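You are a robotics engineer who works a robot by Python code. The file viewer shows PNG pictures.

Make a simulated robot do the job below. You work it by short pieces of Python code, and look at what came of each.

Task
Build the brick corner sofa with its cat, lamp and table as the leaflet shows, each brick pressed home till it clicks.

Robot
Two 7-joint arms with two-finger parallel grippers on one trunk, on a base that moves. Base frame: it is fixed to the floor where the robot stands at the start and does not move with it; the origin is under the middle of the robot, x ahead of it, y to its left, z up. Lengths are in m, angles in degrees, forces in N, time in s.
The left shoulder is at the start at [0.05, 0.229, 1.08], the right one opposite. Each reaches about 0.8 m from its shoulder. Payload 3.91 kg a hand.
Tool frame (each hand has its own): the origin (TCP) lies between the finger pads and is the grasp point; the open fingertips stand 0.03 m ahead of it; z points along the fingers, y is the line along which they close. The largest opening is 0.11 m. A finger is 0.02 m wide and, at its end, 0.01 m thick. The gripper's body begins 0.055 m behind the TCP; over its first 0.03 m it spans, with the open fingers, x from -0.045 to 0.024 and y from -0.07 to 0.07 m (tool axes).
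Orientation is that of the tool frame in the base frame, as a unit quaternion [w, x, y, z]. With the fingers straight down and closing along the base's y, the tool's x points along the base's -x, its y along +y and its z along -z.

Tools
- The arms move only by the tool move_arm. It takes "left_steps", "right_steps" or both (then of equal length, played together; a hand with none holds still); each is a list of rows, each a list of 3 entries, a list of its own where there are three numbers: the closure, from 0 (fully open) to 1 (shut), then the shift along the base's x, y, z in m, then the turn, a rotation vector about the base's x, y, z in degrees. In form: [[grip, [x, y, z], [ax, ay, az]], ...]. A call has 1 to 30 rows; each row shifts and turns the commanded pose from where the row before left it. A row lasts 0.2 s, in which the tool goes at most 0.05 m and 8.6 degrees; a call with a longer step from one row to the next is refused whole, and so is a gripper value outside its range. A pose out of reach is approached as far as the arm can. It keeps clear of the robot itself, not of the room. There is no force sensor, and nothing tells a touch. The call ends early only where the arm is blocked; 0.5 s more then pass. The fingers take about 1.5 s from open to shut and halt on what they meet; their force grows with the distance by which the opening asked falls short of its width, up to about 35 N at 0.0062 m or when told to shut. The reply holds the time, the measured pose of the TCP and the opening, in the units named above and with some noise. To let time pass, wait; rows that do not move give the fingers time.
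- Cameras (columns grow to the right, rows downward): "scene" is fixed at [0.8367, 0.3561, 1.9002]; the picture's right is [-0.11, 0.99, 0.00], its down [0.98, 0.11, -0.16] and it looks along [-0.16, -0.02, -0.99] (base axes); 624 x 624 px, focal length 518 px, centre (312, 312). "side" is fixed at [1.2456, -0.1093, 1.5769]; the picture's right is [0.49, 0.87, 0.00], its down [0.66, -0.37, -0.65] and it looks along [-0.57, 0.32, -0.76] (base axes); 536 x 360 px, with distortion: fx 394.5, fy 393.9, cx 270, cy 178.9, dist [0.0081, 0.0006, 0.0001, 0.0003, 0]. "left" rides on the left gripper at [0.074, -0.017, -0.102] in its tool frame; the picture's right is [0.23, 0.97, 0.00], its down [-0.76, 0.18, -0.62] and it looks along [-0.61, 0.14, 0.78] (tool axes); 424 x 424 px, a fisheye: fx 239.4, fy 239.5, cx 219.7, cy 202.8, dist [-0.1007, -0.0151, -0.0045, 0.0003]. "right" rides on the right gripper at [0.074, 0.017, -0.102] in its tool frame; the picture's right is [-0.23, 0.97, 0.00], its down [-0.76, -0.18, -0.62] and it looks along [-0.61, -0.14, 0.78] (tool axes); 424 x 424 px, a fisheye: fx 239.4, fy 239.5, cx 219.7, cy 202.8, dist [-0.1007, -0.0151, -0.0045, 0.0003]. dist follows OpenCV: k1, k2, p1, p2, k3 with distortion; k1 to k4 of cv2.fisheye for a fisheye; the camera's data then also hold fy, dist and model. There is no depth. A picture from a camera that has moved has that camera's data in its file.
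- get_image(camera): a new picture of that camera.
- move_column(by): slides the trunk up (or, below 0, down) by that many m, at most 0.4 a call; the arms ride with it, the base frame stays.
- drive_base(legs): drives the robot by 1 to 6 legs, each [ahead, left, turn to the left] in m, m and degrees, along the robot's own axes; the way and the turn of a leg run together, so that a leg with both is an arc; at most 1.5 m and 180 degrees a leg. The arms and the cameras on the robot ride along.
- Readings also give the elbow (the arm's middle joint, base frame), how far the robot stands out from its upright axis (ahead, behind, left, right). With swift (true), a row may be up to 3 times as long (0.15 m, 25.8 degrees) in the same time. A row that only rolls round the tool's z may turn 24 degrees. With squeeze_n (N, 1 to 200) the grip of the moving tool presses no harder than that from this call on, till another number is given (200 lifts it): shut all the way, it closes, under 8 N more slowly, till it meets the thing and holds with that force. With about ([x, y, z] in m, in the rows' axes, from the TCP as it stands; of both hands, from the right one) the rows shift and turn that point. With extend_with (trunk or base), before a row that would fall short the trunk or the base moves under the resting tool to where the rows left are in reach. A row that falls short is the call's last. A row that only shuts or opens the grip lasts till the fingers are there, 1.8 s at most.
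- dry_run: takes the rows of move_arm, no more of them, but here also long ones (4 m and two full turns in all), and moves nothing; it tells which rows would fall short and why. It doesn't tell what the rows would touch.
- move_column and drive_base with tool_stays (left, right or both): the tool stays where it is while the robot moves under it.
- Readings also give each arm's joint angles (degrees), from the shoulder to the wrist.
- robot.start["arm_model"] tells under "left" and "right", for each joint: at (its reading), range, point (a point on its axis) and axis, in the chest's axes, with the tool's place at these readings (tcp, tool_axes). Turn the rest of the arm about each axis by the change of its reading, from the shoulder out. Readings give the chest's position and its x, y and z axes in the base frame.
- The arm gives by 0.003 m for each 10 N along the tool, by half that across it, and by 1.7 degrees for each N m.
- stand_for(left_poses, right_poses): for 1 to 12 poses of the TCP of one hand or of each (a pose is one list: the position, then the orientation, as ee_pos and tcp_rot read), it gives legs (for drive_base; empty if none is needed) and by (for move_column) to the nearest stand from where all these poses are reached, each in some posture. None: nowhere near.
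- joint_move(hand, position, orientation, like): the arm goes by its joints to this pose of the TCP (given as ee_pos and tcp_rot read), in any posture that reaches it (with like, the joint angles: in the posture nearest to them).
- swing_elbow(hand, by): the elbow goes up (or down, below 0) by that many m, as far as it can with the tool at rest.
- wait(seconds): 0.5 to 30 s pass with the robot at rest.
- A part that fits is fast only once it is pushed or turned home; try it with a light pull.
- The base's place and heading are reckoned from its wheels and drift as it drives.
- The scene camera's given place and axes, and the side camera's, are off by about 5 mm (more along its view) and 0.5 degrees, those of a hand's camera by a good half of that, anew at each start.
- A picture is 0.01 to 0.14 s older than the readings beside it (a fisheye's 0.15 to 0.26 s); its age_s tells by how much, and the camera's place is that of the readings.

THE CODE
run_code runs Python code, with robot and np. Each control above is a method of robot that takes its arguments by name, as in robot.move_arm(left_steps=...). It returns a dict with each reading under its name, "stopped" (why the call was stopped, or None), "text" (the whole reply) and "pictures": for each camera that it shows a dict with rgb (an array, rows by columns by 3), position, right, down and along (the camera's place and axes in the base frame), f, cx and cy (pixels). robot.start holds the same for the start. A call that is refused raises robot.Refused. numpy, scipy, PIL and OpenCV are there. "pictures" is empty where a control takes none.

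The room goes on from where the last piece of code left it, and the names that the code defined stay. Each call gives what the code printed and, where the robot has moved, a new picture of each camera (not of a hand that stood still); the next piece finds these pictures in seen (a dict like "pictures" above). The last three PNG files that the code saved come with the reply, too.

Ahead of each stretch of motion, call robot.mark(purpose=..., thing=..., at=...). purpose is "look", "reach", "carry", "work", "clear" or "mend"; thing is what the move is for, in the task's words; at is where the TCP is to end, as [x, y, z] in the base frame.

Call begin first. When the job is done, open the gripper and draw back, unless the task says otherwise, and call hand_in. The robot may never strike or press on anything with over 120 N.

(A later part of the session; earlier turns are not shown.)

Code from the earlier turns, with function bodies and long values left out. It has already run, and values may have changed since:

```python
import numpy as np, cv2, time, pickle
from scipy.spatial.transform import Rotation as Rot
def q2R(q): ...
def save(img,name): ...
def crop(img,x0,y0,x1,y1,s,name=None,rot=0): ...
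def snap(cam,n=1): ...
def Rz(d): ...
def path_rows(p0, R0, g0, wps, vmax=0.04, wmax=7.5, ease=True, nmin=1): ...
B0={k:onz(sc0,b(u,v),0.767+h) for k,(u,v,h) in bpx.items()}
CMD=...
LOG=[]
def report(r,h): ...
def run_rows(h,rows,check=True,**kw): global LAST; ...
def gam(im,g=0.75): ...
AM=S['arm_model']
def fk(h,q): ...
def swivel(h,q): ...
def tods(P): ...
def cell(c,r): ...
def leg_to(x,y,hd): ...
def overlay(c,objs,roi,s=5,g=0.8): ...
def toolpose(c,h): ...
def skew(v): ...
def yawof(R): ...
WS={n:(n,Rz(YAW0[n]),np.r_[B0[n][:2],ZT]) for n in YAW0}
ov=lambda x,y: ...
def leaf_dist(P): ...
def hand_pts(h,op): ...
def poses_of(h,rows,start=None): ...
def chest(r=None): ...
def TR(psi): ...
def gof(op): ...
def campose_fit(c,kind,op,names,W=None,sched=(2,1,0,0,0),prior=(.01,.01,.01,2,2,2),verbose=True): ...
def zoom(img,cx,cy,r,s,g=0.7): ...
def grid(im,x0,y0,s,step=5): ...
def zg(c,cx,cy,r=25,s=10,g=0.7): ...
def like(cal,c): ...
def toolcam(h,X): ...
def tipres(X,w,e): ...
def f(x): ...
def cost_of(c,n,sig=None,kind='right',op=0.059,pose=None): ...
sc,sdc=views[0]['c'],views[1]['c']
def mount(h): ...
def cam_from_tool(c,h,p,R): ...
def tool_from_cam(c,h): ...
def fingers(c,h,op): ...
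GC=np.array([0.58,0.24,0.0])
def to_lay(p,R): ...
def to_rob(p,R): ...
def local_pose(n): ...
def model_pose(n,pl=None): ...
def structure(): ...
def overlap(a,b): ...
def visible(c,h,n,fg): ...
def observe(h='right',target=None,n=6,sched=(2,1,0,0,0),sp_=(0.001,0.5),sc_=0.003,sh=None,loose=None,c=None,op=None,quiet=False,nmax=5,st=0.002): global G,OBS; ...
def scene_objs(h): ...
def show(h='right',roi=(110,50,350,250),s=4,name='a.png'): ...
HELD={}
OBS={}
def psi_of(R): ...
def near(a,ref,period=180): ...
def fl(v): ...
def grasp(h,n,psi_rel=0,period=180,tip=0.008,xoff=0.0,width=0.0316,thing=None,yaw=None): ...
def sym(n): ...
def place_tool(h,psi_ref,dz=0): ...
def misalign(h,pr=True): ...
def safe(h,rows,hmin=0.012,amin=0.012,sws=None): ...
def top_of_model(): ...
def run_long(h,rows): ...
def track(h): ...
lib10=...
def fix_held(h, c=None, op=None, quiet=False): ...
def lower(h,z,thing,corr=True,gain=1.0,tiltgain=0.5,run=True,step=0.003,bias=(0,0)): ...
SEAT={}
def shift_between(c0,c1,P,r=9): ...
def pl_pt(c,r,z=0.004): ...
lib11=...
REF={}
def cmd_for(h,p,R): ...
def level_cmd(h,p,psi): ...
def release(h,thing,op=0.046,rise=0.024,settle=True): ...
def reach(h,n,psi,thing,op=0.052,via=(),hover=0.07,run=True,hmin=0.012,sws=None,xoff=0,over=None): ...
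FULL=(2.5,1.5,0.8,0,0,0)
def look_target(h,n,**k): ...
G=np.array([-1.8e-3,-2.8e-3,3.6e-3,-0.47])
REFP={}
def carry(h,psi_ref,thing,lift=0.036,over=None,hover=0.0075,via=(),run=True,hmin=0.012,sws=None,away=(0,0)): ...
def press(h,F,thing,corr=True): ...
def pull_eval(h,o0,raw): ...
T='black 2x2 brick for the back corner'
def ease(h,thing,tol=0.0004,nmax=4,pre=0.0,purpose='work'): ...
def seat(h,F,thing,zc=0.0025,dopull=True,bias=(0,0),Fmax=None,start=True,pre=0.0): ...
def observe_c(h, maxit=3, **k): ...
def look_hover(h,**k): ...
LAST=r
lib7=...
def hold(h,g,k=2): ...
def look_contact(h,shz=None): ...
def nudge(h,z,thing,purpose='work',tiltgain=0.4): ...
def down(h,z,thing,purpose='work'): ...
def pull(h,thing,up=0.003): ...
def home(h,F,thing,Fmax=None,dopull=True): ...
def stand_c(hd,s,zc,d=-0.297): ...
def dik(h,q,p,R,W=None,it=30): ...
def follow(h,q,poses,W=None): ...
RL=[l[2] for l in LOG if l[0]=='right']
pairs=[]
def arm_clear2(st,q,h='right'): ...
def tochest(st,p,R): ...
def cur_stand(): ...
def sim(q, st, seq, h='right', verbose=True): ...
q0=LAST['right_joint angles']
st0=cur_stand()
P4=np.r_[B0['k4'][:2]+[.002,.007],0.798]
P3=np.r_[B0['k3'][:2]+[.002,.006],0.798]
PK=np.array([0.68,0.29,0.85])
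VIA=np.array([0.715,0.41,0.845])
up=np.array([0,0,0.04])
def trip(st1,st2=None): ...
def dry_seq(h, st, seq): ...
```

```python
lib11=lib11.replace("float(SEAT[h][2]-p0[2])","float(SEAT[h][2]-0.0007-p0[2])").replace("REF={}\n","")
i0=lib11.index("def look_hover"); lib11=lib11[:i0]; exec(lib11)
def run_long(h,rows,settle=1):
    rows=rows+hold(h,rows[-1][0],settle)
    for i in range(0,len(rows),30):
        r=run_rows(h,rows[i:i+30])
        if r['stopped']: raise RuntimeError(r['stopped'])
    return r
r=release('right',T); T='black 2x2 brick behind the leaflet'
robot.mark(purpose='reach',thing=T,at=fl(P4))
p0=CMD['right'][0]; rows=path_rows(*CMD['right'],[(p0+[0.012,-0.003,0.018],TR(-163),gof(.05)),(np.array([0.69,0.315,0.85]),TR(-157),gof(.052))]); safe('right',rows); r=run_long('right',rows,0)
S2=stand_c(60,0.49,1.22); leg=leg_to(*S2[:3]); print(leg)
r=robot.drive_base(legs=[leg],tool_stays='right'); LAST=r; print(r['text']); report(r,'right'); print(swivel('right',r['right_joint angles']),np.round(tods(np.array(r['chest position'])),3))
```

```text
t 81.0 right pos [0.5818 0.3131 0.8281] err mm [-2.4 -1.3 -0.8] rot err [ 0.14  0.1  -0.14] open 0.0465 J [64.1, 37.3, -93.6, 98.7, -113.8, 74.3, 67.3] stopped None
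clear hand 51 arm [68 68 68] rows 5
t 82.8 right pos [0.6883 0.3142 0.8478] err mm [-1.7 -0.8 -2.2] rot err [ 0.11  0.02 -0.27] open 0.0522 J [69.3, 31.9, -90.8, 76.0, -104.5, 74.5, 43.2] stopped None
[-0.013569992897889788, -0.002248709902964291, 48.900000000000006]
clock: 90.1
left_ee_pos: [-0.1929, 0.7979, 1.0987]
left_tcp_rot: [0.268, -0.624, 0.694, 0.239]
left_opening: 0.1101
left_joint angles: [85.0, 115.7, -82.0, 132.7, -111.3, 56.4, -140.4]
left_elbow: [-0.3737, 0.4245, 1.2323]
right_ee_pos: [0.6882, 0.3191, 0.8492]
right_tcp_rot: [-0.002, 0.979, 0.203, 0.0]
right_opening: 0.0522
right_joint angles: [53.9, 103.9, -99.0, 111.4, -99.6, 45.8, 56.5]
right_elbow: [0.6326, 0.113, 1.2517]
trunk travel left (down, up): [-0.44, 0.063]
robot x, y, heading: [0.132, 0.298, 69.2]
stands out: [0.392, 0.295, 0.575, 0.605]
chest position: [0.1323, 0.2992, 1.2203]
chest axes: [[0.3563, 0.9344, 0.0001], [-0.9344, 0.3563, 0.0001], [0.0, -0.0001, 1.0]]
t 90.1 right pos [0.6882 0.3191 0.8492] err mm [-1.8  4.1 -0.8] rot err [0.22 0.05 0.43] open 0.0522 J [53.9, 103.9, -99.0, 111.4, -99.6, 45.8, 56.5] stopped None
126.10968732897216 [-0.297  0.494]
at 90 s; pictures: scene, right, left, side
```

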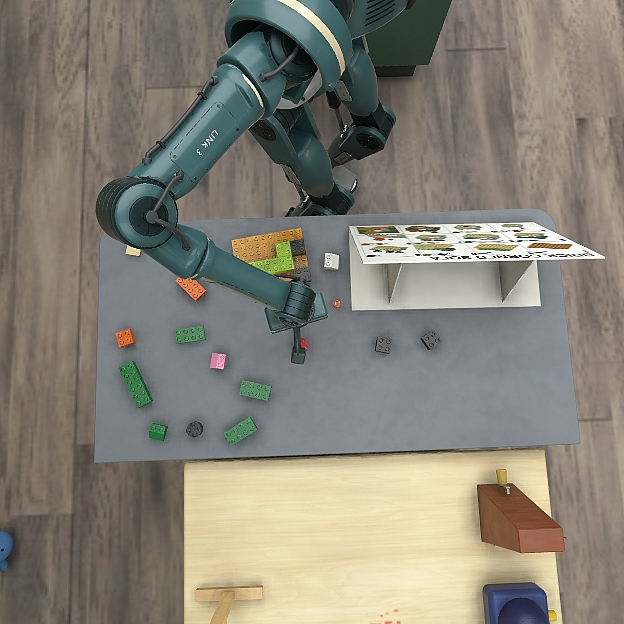

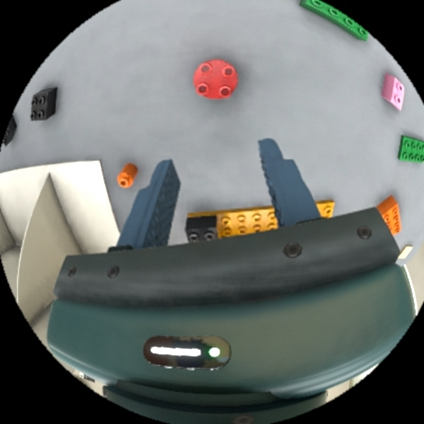

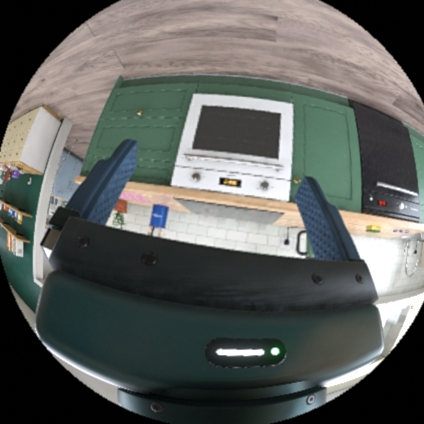

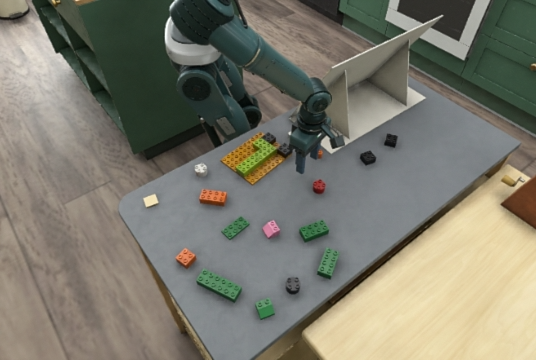

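```python
def relocalise(h='right',sc_=0.006,**k):
    raw=snap(h,6); pr_,Rr=toolpose(raw,h); ee=np.array(LAST[h+'_ee_pos']); Re=q2R(LAST[h+'_tcp_rot'])
    CMD[h]=[(pr_+ee)/2+[0.0005,0.0003,-0.0003],TR(psi_of(Re)),CMD[h][2]]; pl=WS['plate']
    o=observe(h,c=raw,sc_=sc_,sched=(5,4,3,2,1.5,0.8,0,0,0),nmax=8,**k); REF[h]=o; REFP[h]=(o,WS['plate']); track(h); return o
def lay(P): return GC+(np.asarray(P)-GC)@Rz(G[3]).T+G[:3]
def clearance(h,rows,sws=None,start=None,verbose=False):
    st=cur_stand(); q=np.array(LAST[h+'_joint angles']); hc=[];ac=[];mar=[]; lim=AM[h]['lim']; sl=tuple(lay([st[0],st[1],st[3]])); sl=(sl[0],sl[1],st[2]+G[3],sl[2])
    for p,R,g in poses_of(h,rows,start):
        P=hand_pts(h,0.11*(1-g)); hc.append((leaf_dist(lay(P[:,:3]@R.T+p))-P[:,3]).min())
        q,e=follow(h,q,[tochest(st,p,R)])[-1]; ac.append(arm_clear2(sl,q,h)); mar.append(np.minimum(q-lim[:,0],lim[:,1]-q).min())
    if verbose: print('hand',np.round(np.array(hc)*1000).astype(int),'arm',np.round(np.array(ac)*1000).astype(int),'margin',round(min(mar)),'q end',np.round(q).astype(int),'sw',round(swivel(h,q)))
    return min(hc),np.array([min(ac)])
o=relocalise(); show(roi=(0,0,424,260),s=3)
psi=yawof(WS['k4'][1])-180; via=[((0.728,0.41,0.845),-150)]
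rows=reach('right','k4',psi,T,via=via,run=False,hmin=-1); clearance('right',rows,verbose=True)
```

```text
cam [-1.07 -3.15 -0.12  0.41 -0.06 -0.1 ] sd [0.52 0.53 0.26 0.09 0.14 0.1 ] conv 0.08 | plate moved [-0.33 -0.05  0.4 ] sd [0.34 0.4  0.14] | loose {'rround': [0.34, 0.63, 0.13], 'or1': [-0.59, 0.16, 0.3], 'pslope': [-0.45, -0.16, -0.1], 'k3': [0.43, -0.65, 0.31], 'gplate': [0.4, 0.07, 0.15]}
G [-2.59 -5.79  3.11 -0.4 ] gy [ 0.41 -0.05 -0.47] tool [0.6869 0.3122 0.8532] rep-cmd [-0.1 -0.5  0.7]
vis-cmd [-2.17 -7.01  3.86] [ 0.53  0.04 -0.63] swivel 126
clear hand 51 arm [47] rows 10
psi -157 -> -140
hand [75 66 66 62 59 56 54 51 53 55] arm [100  91  91  82  71  63  59  54  50  47] margin 35 q end [ 65  56 -89  72 -98  67  46] sw 98
at 90 s; pictures: a.png
```

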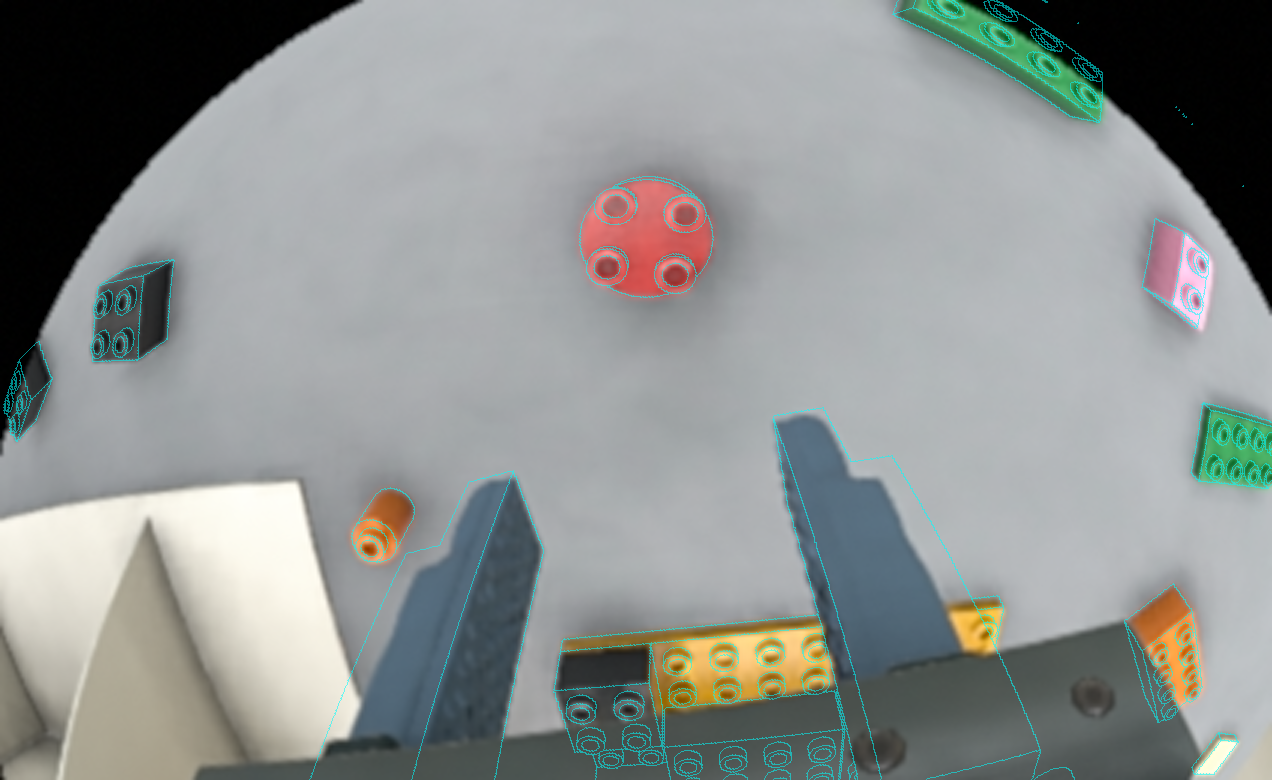

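```python
lib7=lib7.replace("pr=[sc_]*3+[rad(0.35)]*2","pr=[sc_,sc_,0.0012]+[rad(0.3)]*2"); exec(lib7); open('lib7.py','w').write(lib7)
lib10=lib10.replace("    print('HELD'","    HELD0[n]=HELD[h]\n    print('HELD'"); lib10=lib10[:lib10.index("PICKR={}")]; exec(lib10)
SHT=(0.0007,0.0004,0.0004,0.1,0.1,0.4)
def look_target(h,n,**k):
    pl=WS['plate']; o=observe(h,target=n,sched=FULL,quiet=True,**k); REF[h]=o; track(h); WS['plate']=pl
    print('target in tool',np.round(o['R'].T@(WS[n][2]-o['p'])*1e3,1),'yaw',round(yawof(WS[n][1]),1),'psi',round(psi_of(o['R']),1)); return o
r=reach('right','k4',psi,T,via=via)
o=look_target('right','k4'); show(roi=(0,0,424,260),s=3)
rows=path_rows(*CMD['right'],[(CMD['right'][0]-[0,0,0.033],CMD['right'][1],CMD['right'][2])],vmax=0.01); clearance('right',rows,verbose=True)
```

```text
clear hand 51 arm [47] rows 10
psi -157 -> -140
t 92.5 right pos [0.6904 0.6111 0.8315] err mm [-0.4  0.2  0.4] rot err [ 0.32  0.12 -0.15] open 0.0522 J [64.4, 56.1, -88.1, 72.0, -97.8, 66.9, 45.3] stopped None
vis-cmd [ 1.01 -7.36  4.89] [ 0.08  0.17 -0.64] swivel 98
target in tool [-1.4 -0.  71. ] yaw 41.2 psi -139.5
hand [57 59 61 64 65] arm [47 43 38 35 33] margin 48 q end [ 61  53 -89  67 -98  63  44] sw 100
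at 93 s; pictures: scene, right, side, a.png
```

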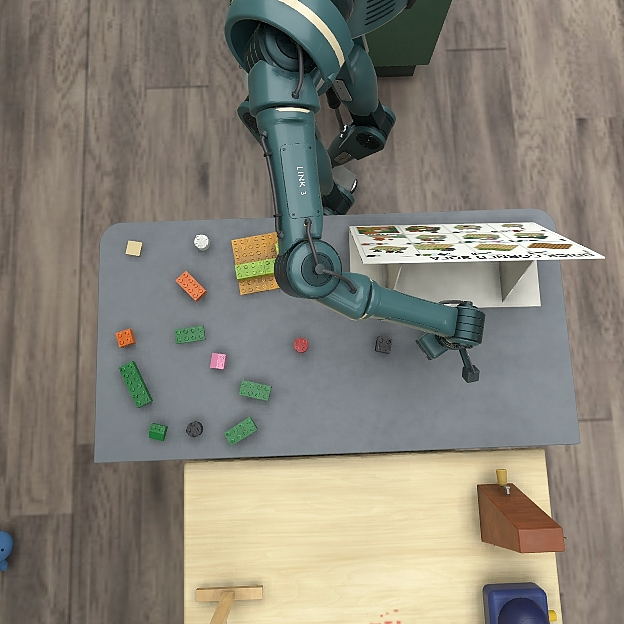

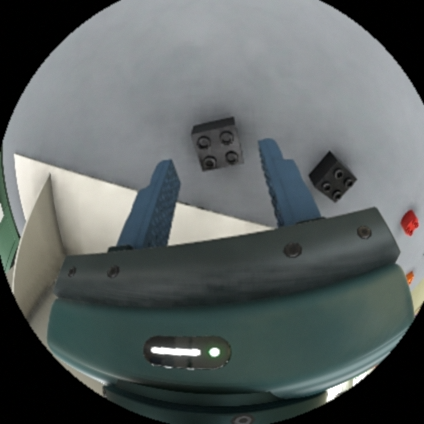

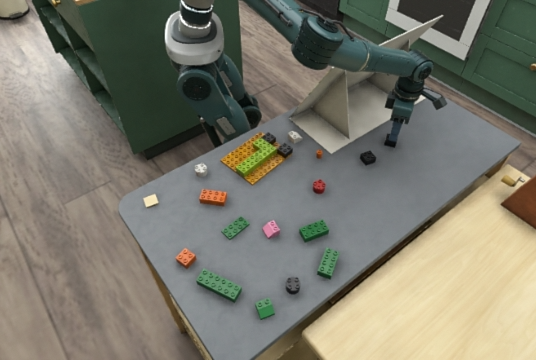

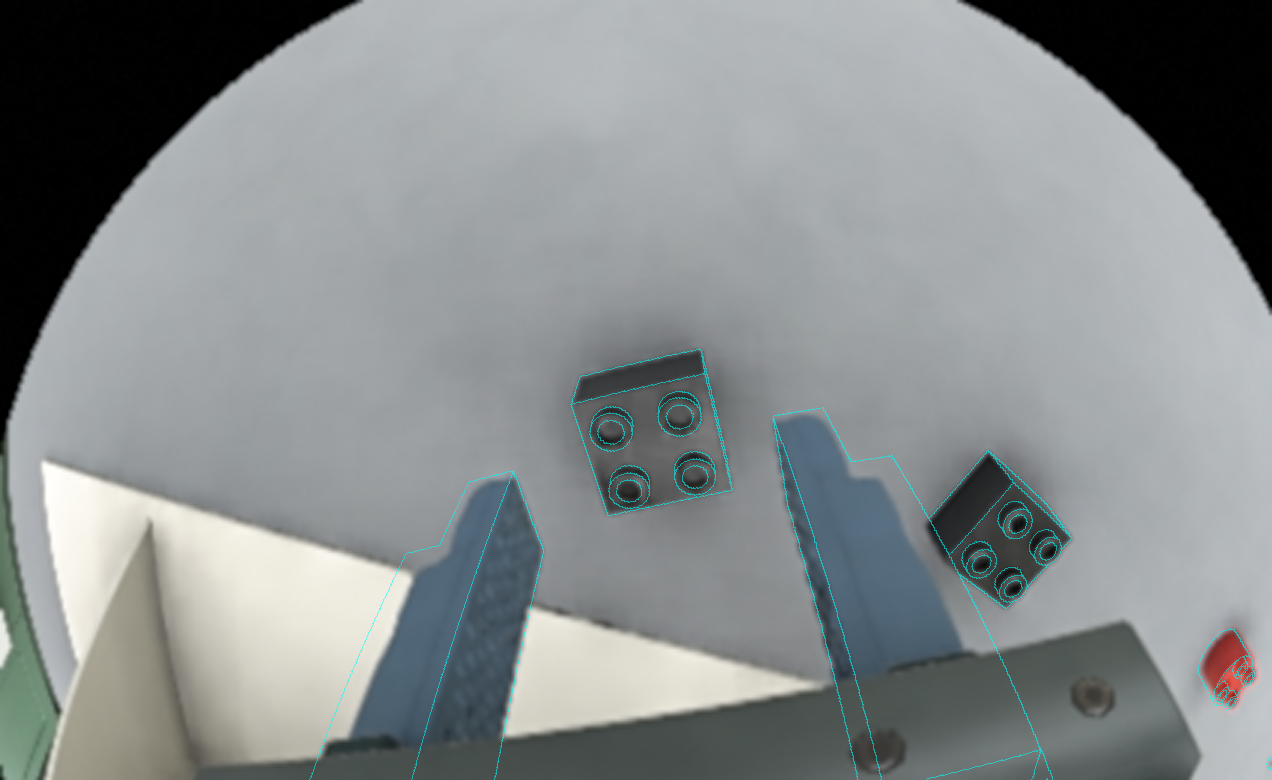

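```python
lib15=r'''
def set_down(h,thing,z=0.0017):
    d,a=misalign(h,False); p0,R0,g=CMD[h]; lat=Rz(-G[3])@(-d*[1,1,0]); SEAT[h]=p0+lat-[0,0,d[2]]; z1=max(min(d[2],0.005),d[2]-0.003)
    rows=[[g,fl(lat+[0,0,z1-d[2]]),[0,0,float(-a) if abs(a)>0.3 else 0.0]],[g,[0,0,float(z-z1)],[0,0,0]]]+hold(h,g)
    robot.mark(purpose='work',thing=thing,at=fl(SEAT[h])); run_rows(h,rows,check=False); return look_contact(h)
def seat(h,F,thing,Fmax=None,dopull=True,zair=0.0058):
    d,a=misalign(h,False)
    if np.linalg.norm(d[:2])>0.007 or abs(a)>5: raise RuntimeError('far off')
    if np.linalg.norm(d[:2])>0.001 or abs(a)>0.8: d,a=nudge(h,zair,thing)
    if np.linalg.norm(d[:2])>0.0012 or abs(a)>1: d,a=nudge(h,zair,thing)
    d,a=set_down(h,thing)
    if np.linalg.norm(d[:2])>0.00055 and d[2]>0.0033: raise RuntimeError('on the stud tops')
    home(h,F,thing,Fmax,dopull)
'''
open('lib15.py','w').write(lib15); exec(lib15)
r=grasp('right','k4',period=90,thing=T); fix_held('right',quiet=True); track('right')
r=carry('right',-164,T,lift=0.04,away=(0,-0.0045),via=[((0.728,0.41,0.842),-150),((0.68,0.30,0.842),-158)])
look_hover('right'); show(roi=(60,0,380,260),s=3)
```

```text
t 94.4 right pos [0.6877 0.6083 0.7983] err mm [-1.8 -1.9  0.2] rot err [0.39 0.27 0.12] open 0.0303 J [61.1, 53.5, -88.5, 68.0, -98.1, 63.1, 43.3] stopped None
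HELD k4 [1.220e+00 3.000e-02 3.789e+01] [-179.78   -0.4    -0.41] brick moved [-0.09  0.34]
vis-cmd [-0.03 -8.17  4.77] [ 0.57 -0.03 -0.33] swivel 99
clear hand 55 arm [37] rows 17
psi -138 -> -162
t 98.1 right pos [0.6179 0.2104 0.8125] err mm [-1.2 -0.2 -0.4] rot err [0.17 0.38 0.16] open 0.0303 J [48.5, 111.4, -117.9, 119.9, -121.7, 26.1, 74.8] stopped None
vis-cmd [-4.   -7.29  8.37] [ 0.18  0.17 -0.96] swivel 151
MISALIGN k4 xyz mm [ 4.27  0.97 12.66] (tool axes [4.35 0.29] ) yaw 0.42 tilt [0.46 0.35]
at 98 s; pictures: scene, right, side, a.png
```

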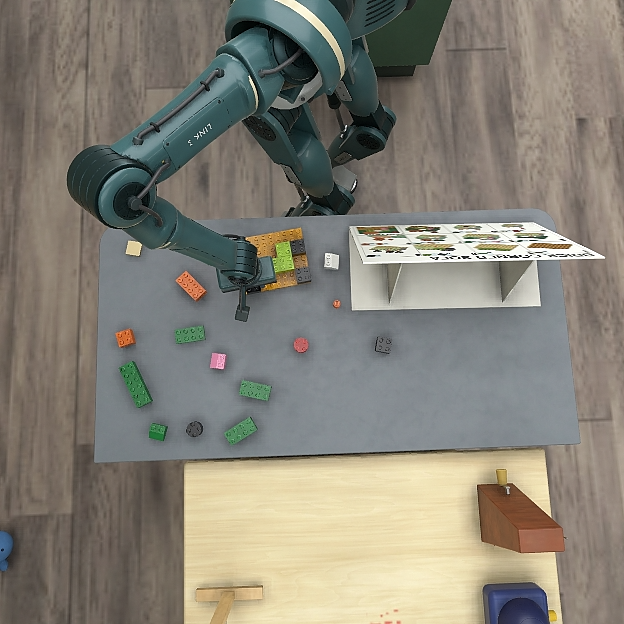

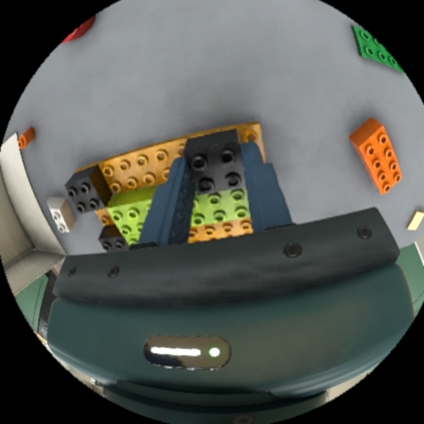

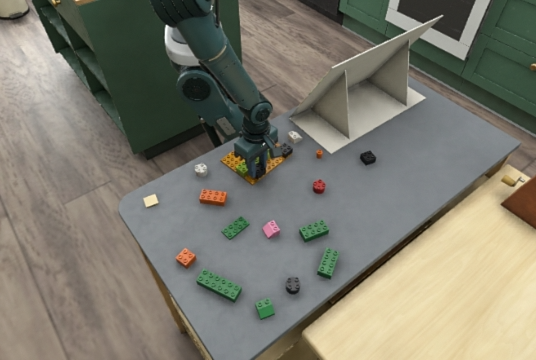

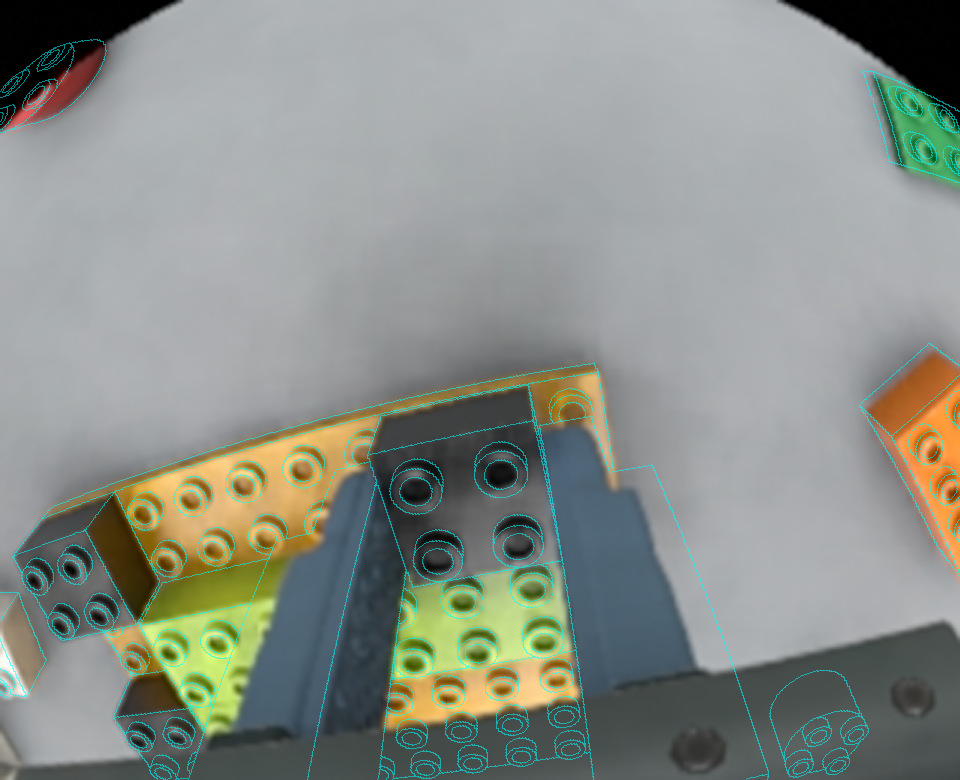

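```python
o=OBS['right']; print('rep-cmd',np.round((o['pr']-o['cmd'][0])*1e3,1),'G',np.round(G*[1e3,1e3,1e3,1],2),WS['plate'][2],yawof(WS['plate'][1]),HELD['right'][2])
o=observe(c=o['raw'],sh=SHT,sp_=(0.002,1),loose=['or4','gplate','rround','wslope'],sched=(2.5,1.5,0.8,0,0,0,0)); misalign('right'); track('right')
s3=snap('side',6); ob=[x for x in scene_objs('right') if x[0] in ('plate','k4')]+fingers(o['c'],'right',0.0303)
save(np.hstack([overlay(like(sdc,s3),ob,(230,145,280,190),12,0.6),gam(crop(s3['rgb'],230,145,280,190,12),0.6)]),'b.png')
show(roi=(20,0,424,260),s=3)
```

```text
rep-cmd [-1.1 -0.4 -1.4] G [-2.34 -6.28  9.78 -0.98] [0.55244391 0.23508536 0.765     ] 106.61986215520534 [1.49532967e-03 7.24514895e-05 3.72418523e-02]
cam [ 0.24  1.37  0.18  0.08 -0.14  0.05] sd [0.35 0.35 0.13 0.03 0.06 0.11] conv 0.03 | plate moved [0.4 1.2 0.3] sd [0.32 0.36 0.11] | loose {'or4': [0.02, -0.11, 0.03], 'gplate': [-0.09, -0.2, -0.43], 'rround': [-0.15, 0.25, 0.43], 'wslope': [0.18, -0.1, 0.33]}
G [-1.86 -4.84  9.77 -0.96] gy [ 0.09 -0.14 -0.93] tool [0.6156 0.2048 0.8213] rep-cmd [-1.1 -0.4 -1.4]
held moved [ 0.14  0.06 -1.04 -0.01 -0.04  0.02] sd [0.13 0.07 0.22 0.1  0.09 0.15] now [ 1.63  0.13 36.85] [-179.73   -0.44   -0.42]
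MISALIGN k4 xyz mm [ 4.37  0.93 13.05] (tool axes [4.43 0.37] ) yaw 0.36 tilt [0.41 0.3 ]
vis-cmd [-3.51 -5.84  8.37] [ 0.23  0.13 -0.7 ] swivel 151
at 98 s; pictures: b.png, a.png
```

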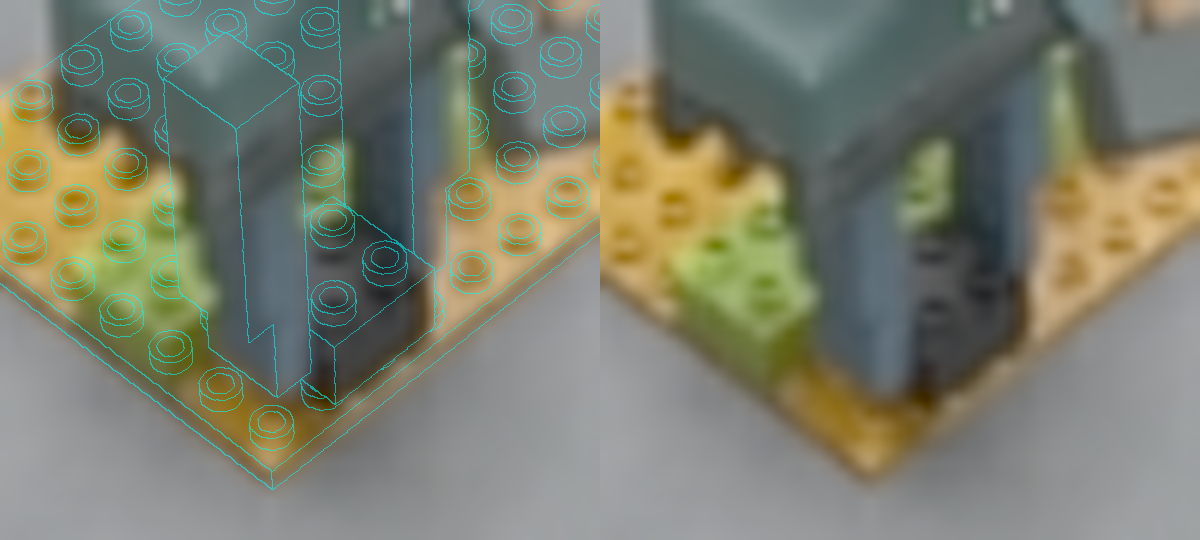

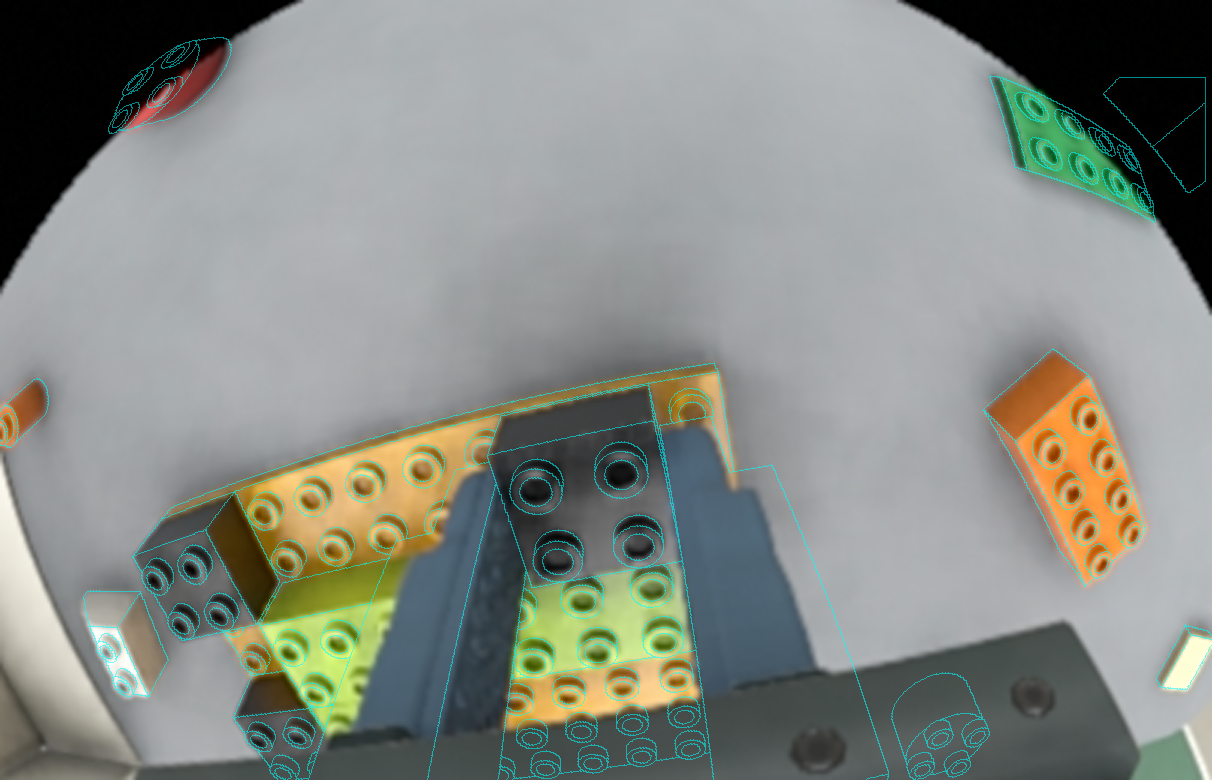

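```python
def run_long(h,rows,settle=3):
    rows=rows+hold(h,rows[-1][0],settle)
    for i in range(0,len(rows),30):
        r=run_rows(h,rows[i:i+30])
        if r['stopped']: raise RuntimeError(r['stopped'])
    return r
r=robot.wait(seconds=0.5); LAST=r; report(r,'right'); G[2]=0.0045
d,a=look_hover('right'); print(np.round(HELD['right'][2]*1e3,2))
assert d[2]<0.0105
seat('right',27,T)
```

```text
t 98.6 right pos [0.618  0.2106 0.8128] err mm [-1.1  0.  -0.1] rot err [0.19 0.26 0.16] open 0.0303 J [48.5, 111.5, -117.8, 119.9, -121.7, 26.2, 74.8] stopped None
vis-cmd [-3.58 -5.92  3.54] [ 0.22  0.07 -0.77] swivel 151
MISALIGN k4 xyz mm [3.59 1.07 7.01] (tool axes [3.75 0.03] ) yaw 0.02 tilt [0.43 0.31]
[ 0.91 -0.13 38.07]
t 99.5 right pos [0.6137 0.2086 0.8117] err mm [-1.7 -0.8 -0. ] rot err [ 0.03 -0.04 -0.17] open 0.0303 J [49.7, 111.7, -119.6, 120.8, -125.3, 26.4, 78.1] stopped None
vis-cmd [-3.73 -6.31  3.87] [ 0.16 -0.29 -1.27] swivel 151
MISALIGN k4 xyz mm [ 1.01 -0.48  7.65] (tool axes [0.9  0.73] ) yaw -0.28 tilt [-0.21  0.26]
t 100.4 right pos [0.6125 0.2097 0.8076] err mm [-1.9 -0.1  1.8] rot err [ 0.06 -0.26 -0.28] open 0.0303 J [50.4, 110.8, -120.5, 120.2, -126.4, 26.3, 79.5] stopped None
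vis-cmd [-3.68 -5.5   5.89] [ 0.05 -0.35 -1.23] swivel 151
MISALIGN k4 xyz mm [0.03 0.22 2.79] (tool axes [ 0.12 -0.2 ] ) yaw -0.48 tilt [-0.28  0.36]
t 101.7 right pos [0.6132 0.2091 0.8037] err mm [-1.2 -0.7  7.7] rot err [ 0.27 -0.11 -0.4 ] open 0.0303 J [50.6, 110.0, -121.1, 119.4, -126.7, 25.6, 79.9] stopped None
vis-cmd [-3.68 -5.59 12.53] [ 0.22 -0.42 -1.26] swivel 152
MISALIGN k4 xyz mm [-0.27  0.02 -0.31] (tool axes [-0.26 -0.1 ] ) yaw -0.38 tilt [-0.28  0.2 ]
held [ 1.430e+00 -3.000e-02  3.744e+01]
t 102.6 right pos [0.6145 0.21   0.8061] err mm [ 0.1  0.2 -1. ] rot err [-0.07 -0.17 -0.28] open 0.0303 J [50.4, 110.7, -120.5, 120.2, -126.6, 26.4, 79.7] stopped None
PULL: gap opened 0.0 mm; err [ 1.98  1.98 15.37] camera moved against loose bricks [0.1 0.  1.8]
at 103 s; pictures: scene, right, side
```

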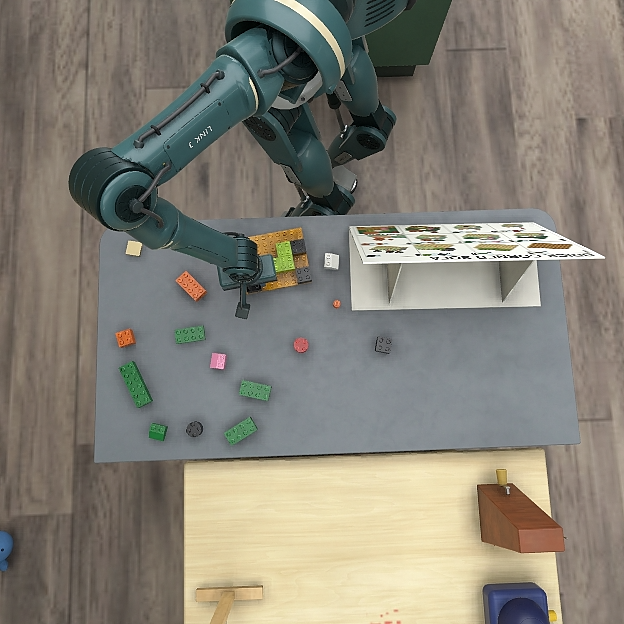

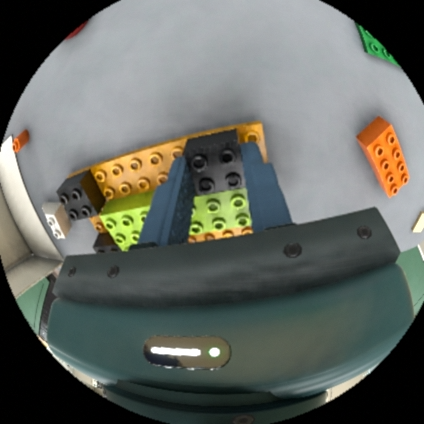

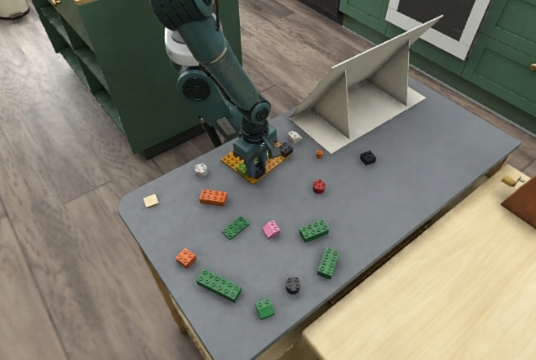

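```python
lib10=lib10.replace("    HELD0[n]=HELD[h]\n","    HELD[h]=(n,HELD[h][1],HELD[h][2]-[0,0,ZB.get(n,0.0002)]); HELD0[n]=HELD[h]\n"); exec(lib10); ZB={'k3':0.0006,'kround':0.0004}
SHT=(0.0007,0.0004,0.00015,0.1,0.1,0.4)
r=release('right',T); T='last black 2x2 brick'
psi=near(yawof(WS['k3'][1]),-184,90); via=[((0.68,0.30,0.848),-170),((0.722,0.41,0.846),-179)]
r=reach('right','k3',psi,T,via=via)
o=look_target('right','k3')
r=grasp('right','k3',period=90,thing=T); fix_held('right',quiet=True); track('right')
r=carry('right',-164,T,lift=0.04,away=(0.001,-0.004),via=[((0.718,0.41,0.842),-179),((0.675,0.32,0.842),-171)])
look_hover('right'); print(np.round(HELD['right'][2]*1e3,2)); show(roi=(60,60,380,260),s=3)
```

```text
t 104.0 right pos [0.6146 0.2096 0.8265] err mm [ 0.2 -0.2 -0.9] rot err [-0.07 -0.17 -0.28] open 0.0466 J [48.1, 114.3, -116.4, 123.0, -122.6, 27.8, 75.4] stopped None
clear hand 55 arm [64] rows 11
psi -162 -> -184
t 106.9 right pos [0.7113 0.5083 0.8313] err mm [-1.3  0.1 -0.2] rot err [-0.   -0.11 -0.13] open 0.0514 J [60.9, 73.1, -90.4, 86.8, -97.6, 61.4, 88.1] stopped None
vis-cmd [ 0.36 -5.82  3.45] [-0.27 -0.42 -1.13] swivel 106
target in tool [ 0.5  0.8 69.9] yaw 85.6 psi 175.7
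t 108.8 right pos [0.7127 0.5068 0.799 ] err mm [-0.9 -0.2 -0.6] rot err [-0.12 -0.11 -0.06] open 0.0304 J [57.6, 70.3, -91.2, 82.6, -97.8, 57.2, 87.2] stopped None
HELD k3 [-0.33  0.04 38.41] [89.36  0.15  0.16] brick moved [-0.12 -0.54]
vis-cmd [ 0.66 -6.26  4.45] [-0.15  0.16 -0.99] swivel 109
clear hand 55 arm [60] rows 13
psi 177 -> -164
t 112.1 right pos [0.5989 0.2696 0.8121] err mm [-2.2 -1.8 -1.7] rot err [ 0.19  0.26 -0.1 ] open 0.0304 J [46.8, 104.7, -110.1, 123.9, -126.7, 34.5, 88.9] stopped None
vis-cmd [-3.18 -5.86  3.05] [ 0.21  0.14 -1.  ] swivel 142
MISALIGN k3 xyz mm [ 3.24 -0.75  6.78] (tool axes [2.9  1.59] ) yaw -1.47 tilt [ 0.08 -0.35]
[-1.900e-01 -3.000e-02  3.864e+01]
at 112 s; pictures: scene, right, side, a.png
```

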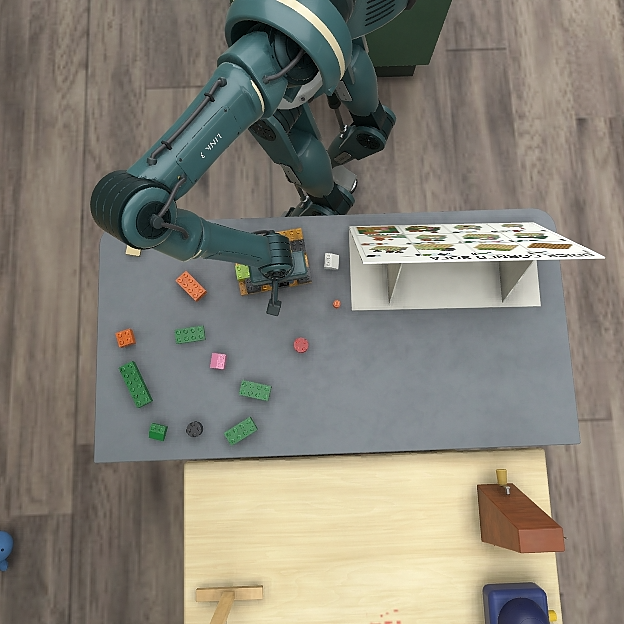

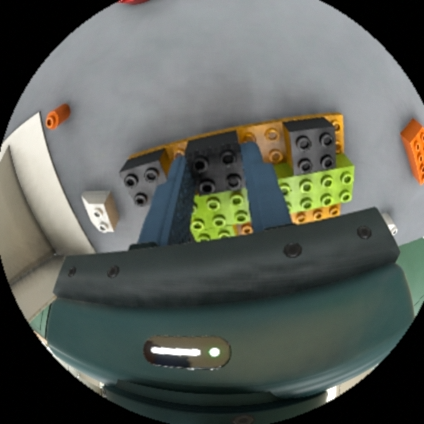

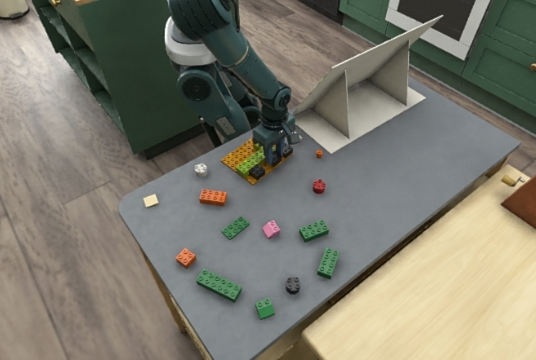

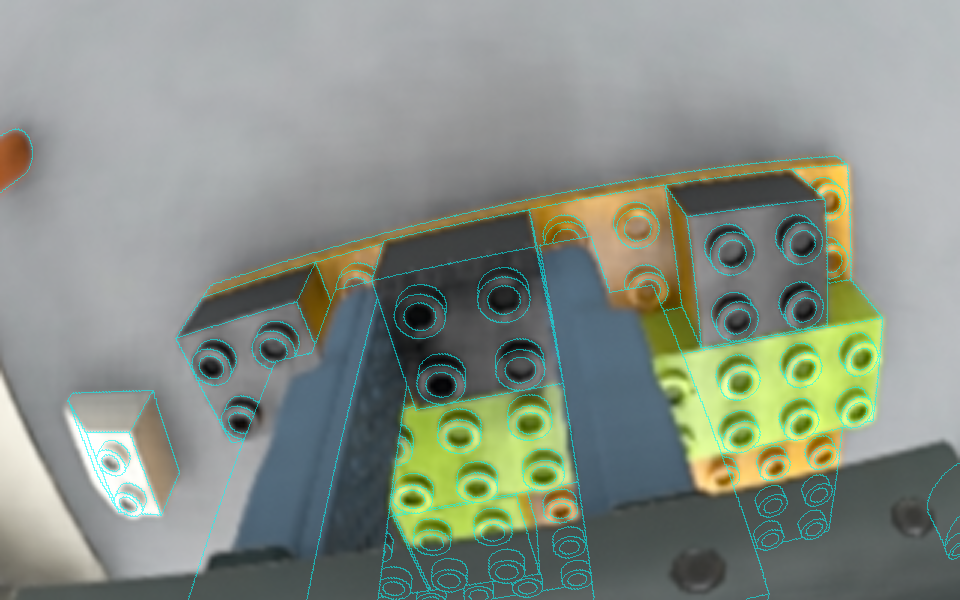

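```python
seat('right',27,T)
for n in B0:
    if n in WS: B0[n]=WS[n][2]
print({n:np.round(tods(WS[n][2]),3).tolist() for n in WS}, yawof(WS['plate'][1]))
```

```text
t 113.0 right pos [0.5975 0.271  0.8127] err mm [-0.4 -1.2 -0.1] rot err [ 0.33  0.3  -0.18] open 0.0304 J [46.6, 104.3, -110.2, 124.2, -127.7, 34.6, 88.7] stopped None
vis-cmd [-1.94 -5.28  2.96] [ 0.35  0.08 -1.11] swivel 142
MISALIGN k3 xyz mm [1.46 0.7  5.88] (tool axes [ 1.61 -0.25] ) yaw 0.05 tilt [-0.06 -0.39]
t 113.7 right pos [0.5966 0.2691 0.8122] err mm [ 0.2 -2.5 -0.5] rot err [ 0.03  0.2  -0.24] open 0.0304 J [46.6, 104.2, -110.2, 124.4, -127.8, 35.3, 89.0] stopped None
vis-cmd [-1.69 -5.66  3.03] [-0.   -0.05 -1.04] swivel 142
MISALIGN k3 xyz mm [ 0.27 -0.72  5.95] (tool axes [0.04 0.8 ] ) yaw 0.16 tilt [-0.15  0.14]
t 114.6 right pos [0.5967 0.271  0.8094] err mm [ 0.6 -1.3  0.9] rot err [ 0.03  0.2  -0.26] open 0.0304 J [46.7, 103.4, -110.6, 123.9, -128.5, 35.1, 90.0] stopped None
vis-cmd [-2.05 -5.38  4.2 ] [ 0.06 -0.02 -1.16] swivel 142
MISALIGN k3 xyz mm [-0.03  0.1   2.81] (tool axes [-0.  -0.1] ) yaw -0.08 tilt [-0.15  0.06]
t 115.9 right pos [0.5958 0.2717 0.8059] err mm [-0.3 -0.6  7.2] rot err [ 0.09 -0.14 -0.24] open 0.0304 J [46.6, 102.7, -111.0, 123.3, -129.2, 34.7, 90.7] stopped None
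vis-cmd [-2.17 -5.41 10.92] [ 0.08 -0.11 -1.2 ] swivel 143
MISALIGN k3 xyz mm [-0.27  0.07 -0.28] (tool axes [-0.24 -0.15] ) yaw -0.25 tilt [-0.15  0.06]
held [-1.300e-01 -2.000e-02  3.846e+01]
t 116.8 right pos [0.5959 0.2721 0.8081] err mm [-0.2 -0.2 -1.7] rot err [ 0.16  0.1  -0.24] open 0.0304 J [46.5, 103.5, -110.2, 124.1, -128.5, 35.3, 89.9] stopped None
PULL: gap opened 0.0 mm; err [ 1.23  1.23 11.58] camera moved against loose bricks [-0.4  1.   2.8]
{'plate': [0.11, 0.371], 'or4': [0.163, 0.193], 'gplate': [0.269, 0.188], 'g6': [0.372, 0.074], 'g4a': [0.395, 0.329], 'g4b': [0.478, 0.297], 'or2': [0.272, 0.051], 'tile': [0.07, 0.064], 'pslope': [0.328, 0.25], 'wslope': [0.117, 0.505], 'gslope': [0.473, 0.121], 'or1': [0.214, 0.512], 'wround': [0.063, 0.218], 'rround': [0.301, 0.43], 'kround': [0.47, 0.199]} 107.25017760197775
at 117 s; pictures: scene, right, side
```

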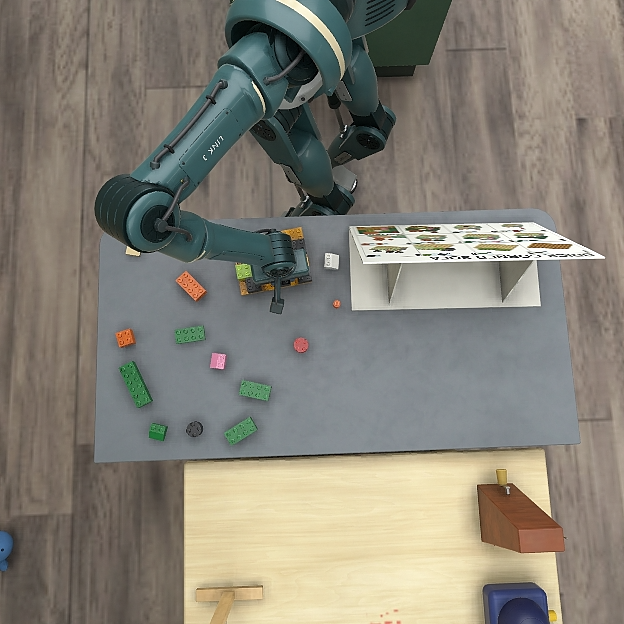

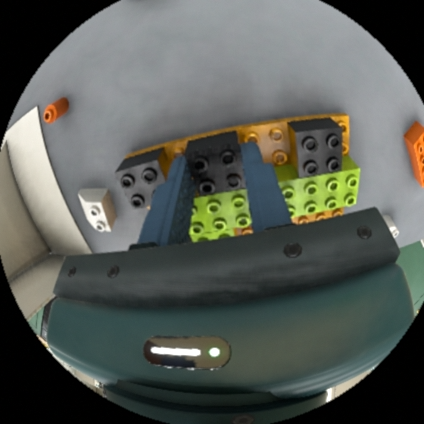

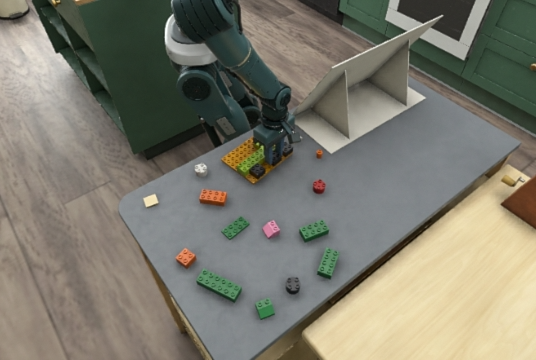

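```python
PC=WS['plate'][2][:2]; PYAW=17.2
def rp(n,dz=0,dx=(0,0)): return np.r_[to_rob(WS[n][2],np.eye(3))[0][:2]+dx,0.798+dz]
def pp(c,r,z): return np.r_[cell(c,r)+[0.002,0.005],0.805+z]
def lean(psi,deg,dirn): return Rot.from_rotvec(np.radians(deg)*np.array([-np.sin(np.radians(dirn)),np.cos(np.radians(dirn)),0])).as_matrix()@TR(psi)
def cyc(n,a,c,r,z,b_,hi=0.05): return [(n+'^',rp(n,0.04),a),(n,rp(n),a),('^',rp(n,0.04),a),('>',pp(c,r,hi),b_),('P',pp(c,r,z),b_),('^',pp(c,r,hi),b_)]
def rest(st):
    s=[('up',CMD['right'][0]+[0,0,0.045],-164),('park',np.array([0.74,0.14,0.85]),-155),('drive','stand',st,True)]
    s+=cyc('g6',-146,1,3,.019,-163)+cyc('g4a',-96,4,1,.019,-73,.06)+cyc('g4b',-52,8,1,.019,-73,.06)+cyc('gslope',-8,9,3,.019,-163,.06)+cyc('pslope',-92,3,5,.019,-73,.06)
    s+=[('roll',pp(5,3,.065),10),('roll',pp(4,3,.065),93),('w^',rp('wslope',0.045),lean(93,12,-87)),('wslope',rp('wslope'),lean(93,12,-87)),('^',rp('wslope',0.06),lean(93,12,-87)),('roll',pp(5,3,.065),lean(0,12,-180)),('roll',pp(5,3,.065),lean(-90,12,-270)),('>',pp(5,3,.06),lean(-163,12,17)),('P',pp(5,3,.019),lean(-163,12,17)),('^',pp(5,3,.06),-163)]
    s+=cyc('gplate',-75,2.6,1,.038,-73,.06)+cyc('or4',-129,7,1,.038,-73,.07)+cyc('or2',-65,8,1,.058,-73,.09)+cyc('wround',-163,1,1,.045,-163,.1)+cyc('rround',-163,1,1,.064,-163,.1)+cyc('kround',-100,7,7,0,-100,.06)+cyc('tile',-93,7,7,.019,-73,.05)
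    return s
q0=LAST['right_joint angles']; st0=cur_stand(); t=time.time()
for hd in (60,72):
  for s_ in (0.18,0.24,0.30):
    for zc in (1.22,):
        st=stand_c(hd,s_,zc,-0.295); seq=rest(st); q,_,res=sim(q0,st0,seq,verbose=False)
        print(hd,s_,zc,'sh',np.round(tods(np.r_[st[:2],0]+Rz(st[2])@[0.05,-0.229,0]),3),[(i,l,round(m),round(e*1e3)) for i,(l,m,c_,e) in enumerate(res) if m<8 or e>0.001][:14])
print(time.time()-t)
```

```text
60 0.18 1.22 sh [-0.072  0.109] [(15, 'g4b^', 16, 7), (16, 'g4b', 16, 16), (17, '^', 16, 7), (61, 'wround^', 7, 0), (63, '^', 7, 0), (79, 'tile^', 2, 0), (80, 'tile', 4, 0), (81, '^', 4, 0), (82, '>', 3, 0)]
60 0.24 1.22 sh [-0.072  0.169] [(16, 'g4b', 11, 3), (61, 'wround^', 3, 0), (62, 'wround', 7, 0), (63, '^', 3, 0), (64, '>', 4, 0), (79, 'tile^', 1, 0), (80, 'tile', 1, 0), (81, '^', 8, 0), (82, '>', 2, 0)]
60 0.3 1.22 sh [-0.072  0.229] [(22, 'gslope', 7, 0), (61, 'wround^', 2, 0), (62, 'wround', 6, 0), (63, '^', 2, 0), (64, '>', 2, 0), (76, '>', 3, 0), (77, 'P', 6, 0), (78, '^', 3, 0), (79, 'tile^', 0, 0), (80, 'tile', 1, 6), (81, '^', 3, 0), (82, '>', 1, 0), (84, '^', 5, 0)]
72 0.18 1.22 sh [-0.062  0.157] [(61, 'wround^', 3, 0), (62, 'wround', 6, 0), (63, '^', 3, 0), (64, '>', 4, 0), (79, 'tile^', 0, 0), (80, 'tile', 0, 15), (81, '^', 0, 0), (82, '>', 1, 0)]
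72 0.24 1.22 sh [-0.062  0.217] [(22, 'gslope', 4, 0), (58, '>', 0, 0), (59, 'P', 2, 0), (60, '^', 0, 0), (61, 'wround^', 1, 0), (62, 'wround', 4, 0), (63, '^', 1, 0), (64, '>', 0, 0), (65, 'P', 1, 0), (66, '^', 3, 0), (67, 'rround^', 3, 0), (68, 'rround', 3, 28), (69, '^', 3, 0), (70, '>', 3, 0)]
72 0.3 1.22 sh [-0.062  0.277] [(4, 'g6', 1, 0), (21, 'gslope^', 9, 17), (22, 'gslope', 9, 33), (23, '^', 9, 17), (24, '>', 7, 0), (26, '^', 7, 0), (30, '>', 7, 0), (32, '^', 7, 0), (33, 'roll', 7, 0), (38, 'roll', 4, 0), (39, 'roll', 5, 0), (61, 'wround^', 0, 0), (62, 'wround', 0, 12), (63, '^', 0, 0)]
12.207261562347412
at 117 s; pictures: none, as the robot has not moved
```

```python
def brief(st,seq,q,st0):
    out=[]
    for it in seq:
        q,st0,res=sim(q,st0,[it],verbose=False); l,m,c_,e=res[0]
        if l not in ('^','>','up','park') and not l.endswith('^') or m<10 or e>0.001: out.append(f"{l}:m{m:.0f} e{q[3]:.0f} j7 {q[6]:.0f} sw{swivel('right',q):.0f} c{c_*1e3:.0f}"+(' ERR' if e>0.001 else ''))
    print(' | '.join(out)); return q
for a in [(72,0.185,1.22),(72,0.185,1.185)]:
    st=stand_c(*a,-0.295); print(a); brief(st,rest(st)[:60],q0,st0)
```

```text
(72, 0.185, 1.22)
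drive:m30 e107 j7 63 sw126 c283 | g6:m28 e76 j7 -2 sw153 c441 | P:m36 e108 j7 109 sw94 c87 | g4a:m57 e62 j7 -20 sw114 c268 | P:m32 e110 j7 14 sw102 c119 | g4b:m16 e18 j7 -95 sw110 c290 | P:m25 e117 j7 13 sw112 c182 | gslope:m17 e38 j7 -155 sw151 c400 | P:m18 e123 j7 110 sw113 c205 | pslope:m53 e88 j7 -12 sw129 c296 | P:m25 e117 j7 26 sw96 c130 | roll:m22 e122 j7 -63 sw101 c140 | roll:m22 e120 j7 -146 sw100 c136 | wslope:m29 e99 j7 -143 sw96 c56 | roll:m19 e125 j7 -43 sw96 c80 | roll:m19 e115 j7 32 sw94 c111 | P:m31 e110 j7 95 sw102 c133 | gplate:m38 e103 j7 -17 sw143 c334 | P:m35 e109 j7 12 sw94 c99 | or4:m18 e123 j7 76 sw144 c320 | P:m26 e118 j7 12 sw106 c166 | or2:m34 e99 j7 -67 sw166 c444 | P:m22 e122 j7 11 sw109 c183
(72, 0.185, 1.185)
drive:m30 e110 j7 61 sw124 c283 | g6:m35 e81 j7 2 sw146 c432 | P:m32 e112 j7 109 sw90 c87 | g4a:m52 e67 j7 -18 sw110 c268 | P:m28 e114 j7 13 sw99 c119 | g4b:m31 e33 j7 -87 sw106 c314 | P:m21 e121 j7 12 sw109 c182 | gslope:m22 e46 j7 -150 sw143 c406 | P:m14 e128 j7 108 sw111 c205 | pslope:m49 e92 j7 -12 sw127 c296 | P:m21 e121 j7 25 sw92 c130 | roll:m18 e126 j7 -64 sw97 c140 | roll:m18 e124 j7 -147 sw96 c136 | wslope:m27 e104 j7 -145 sw89 c56 | roll:m15 e129 j7 -45 sw92 c80 | roll:m16 e118 j7 33 sw90 c111 | P:m27 e114 j7 95 sw99 c133 | gplate:m34 e108 j7 -19 sw143 c334 | P:m31 e113 j7 11 sw89 c99 | or4:m16 e128 j7 73 sw144 c320 | P:m22 e122 j7 11 sw104 c166 | or2:m29 e104 j7 -67 sw163 c432 | P:m19 e125 j7 11 sw109 c183
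at 117 s; pictures: none, as the robot has not moved
```

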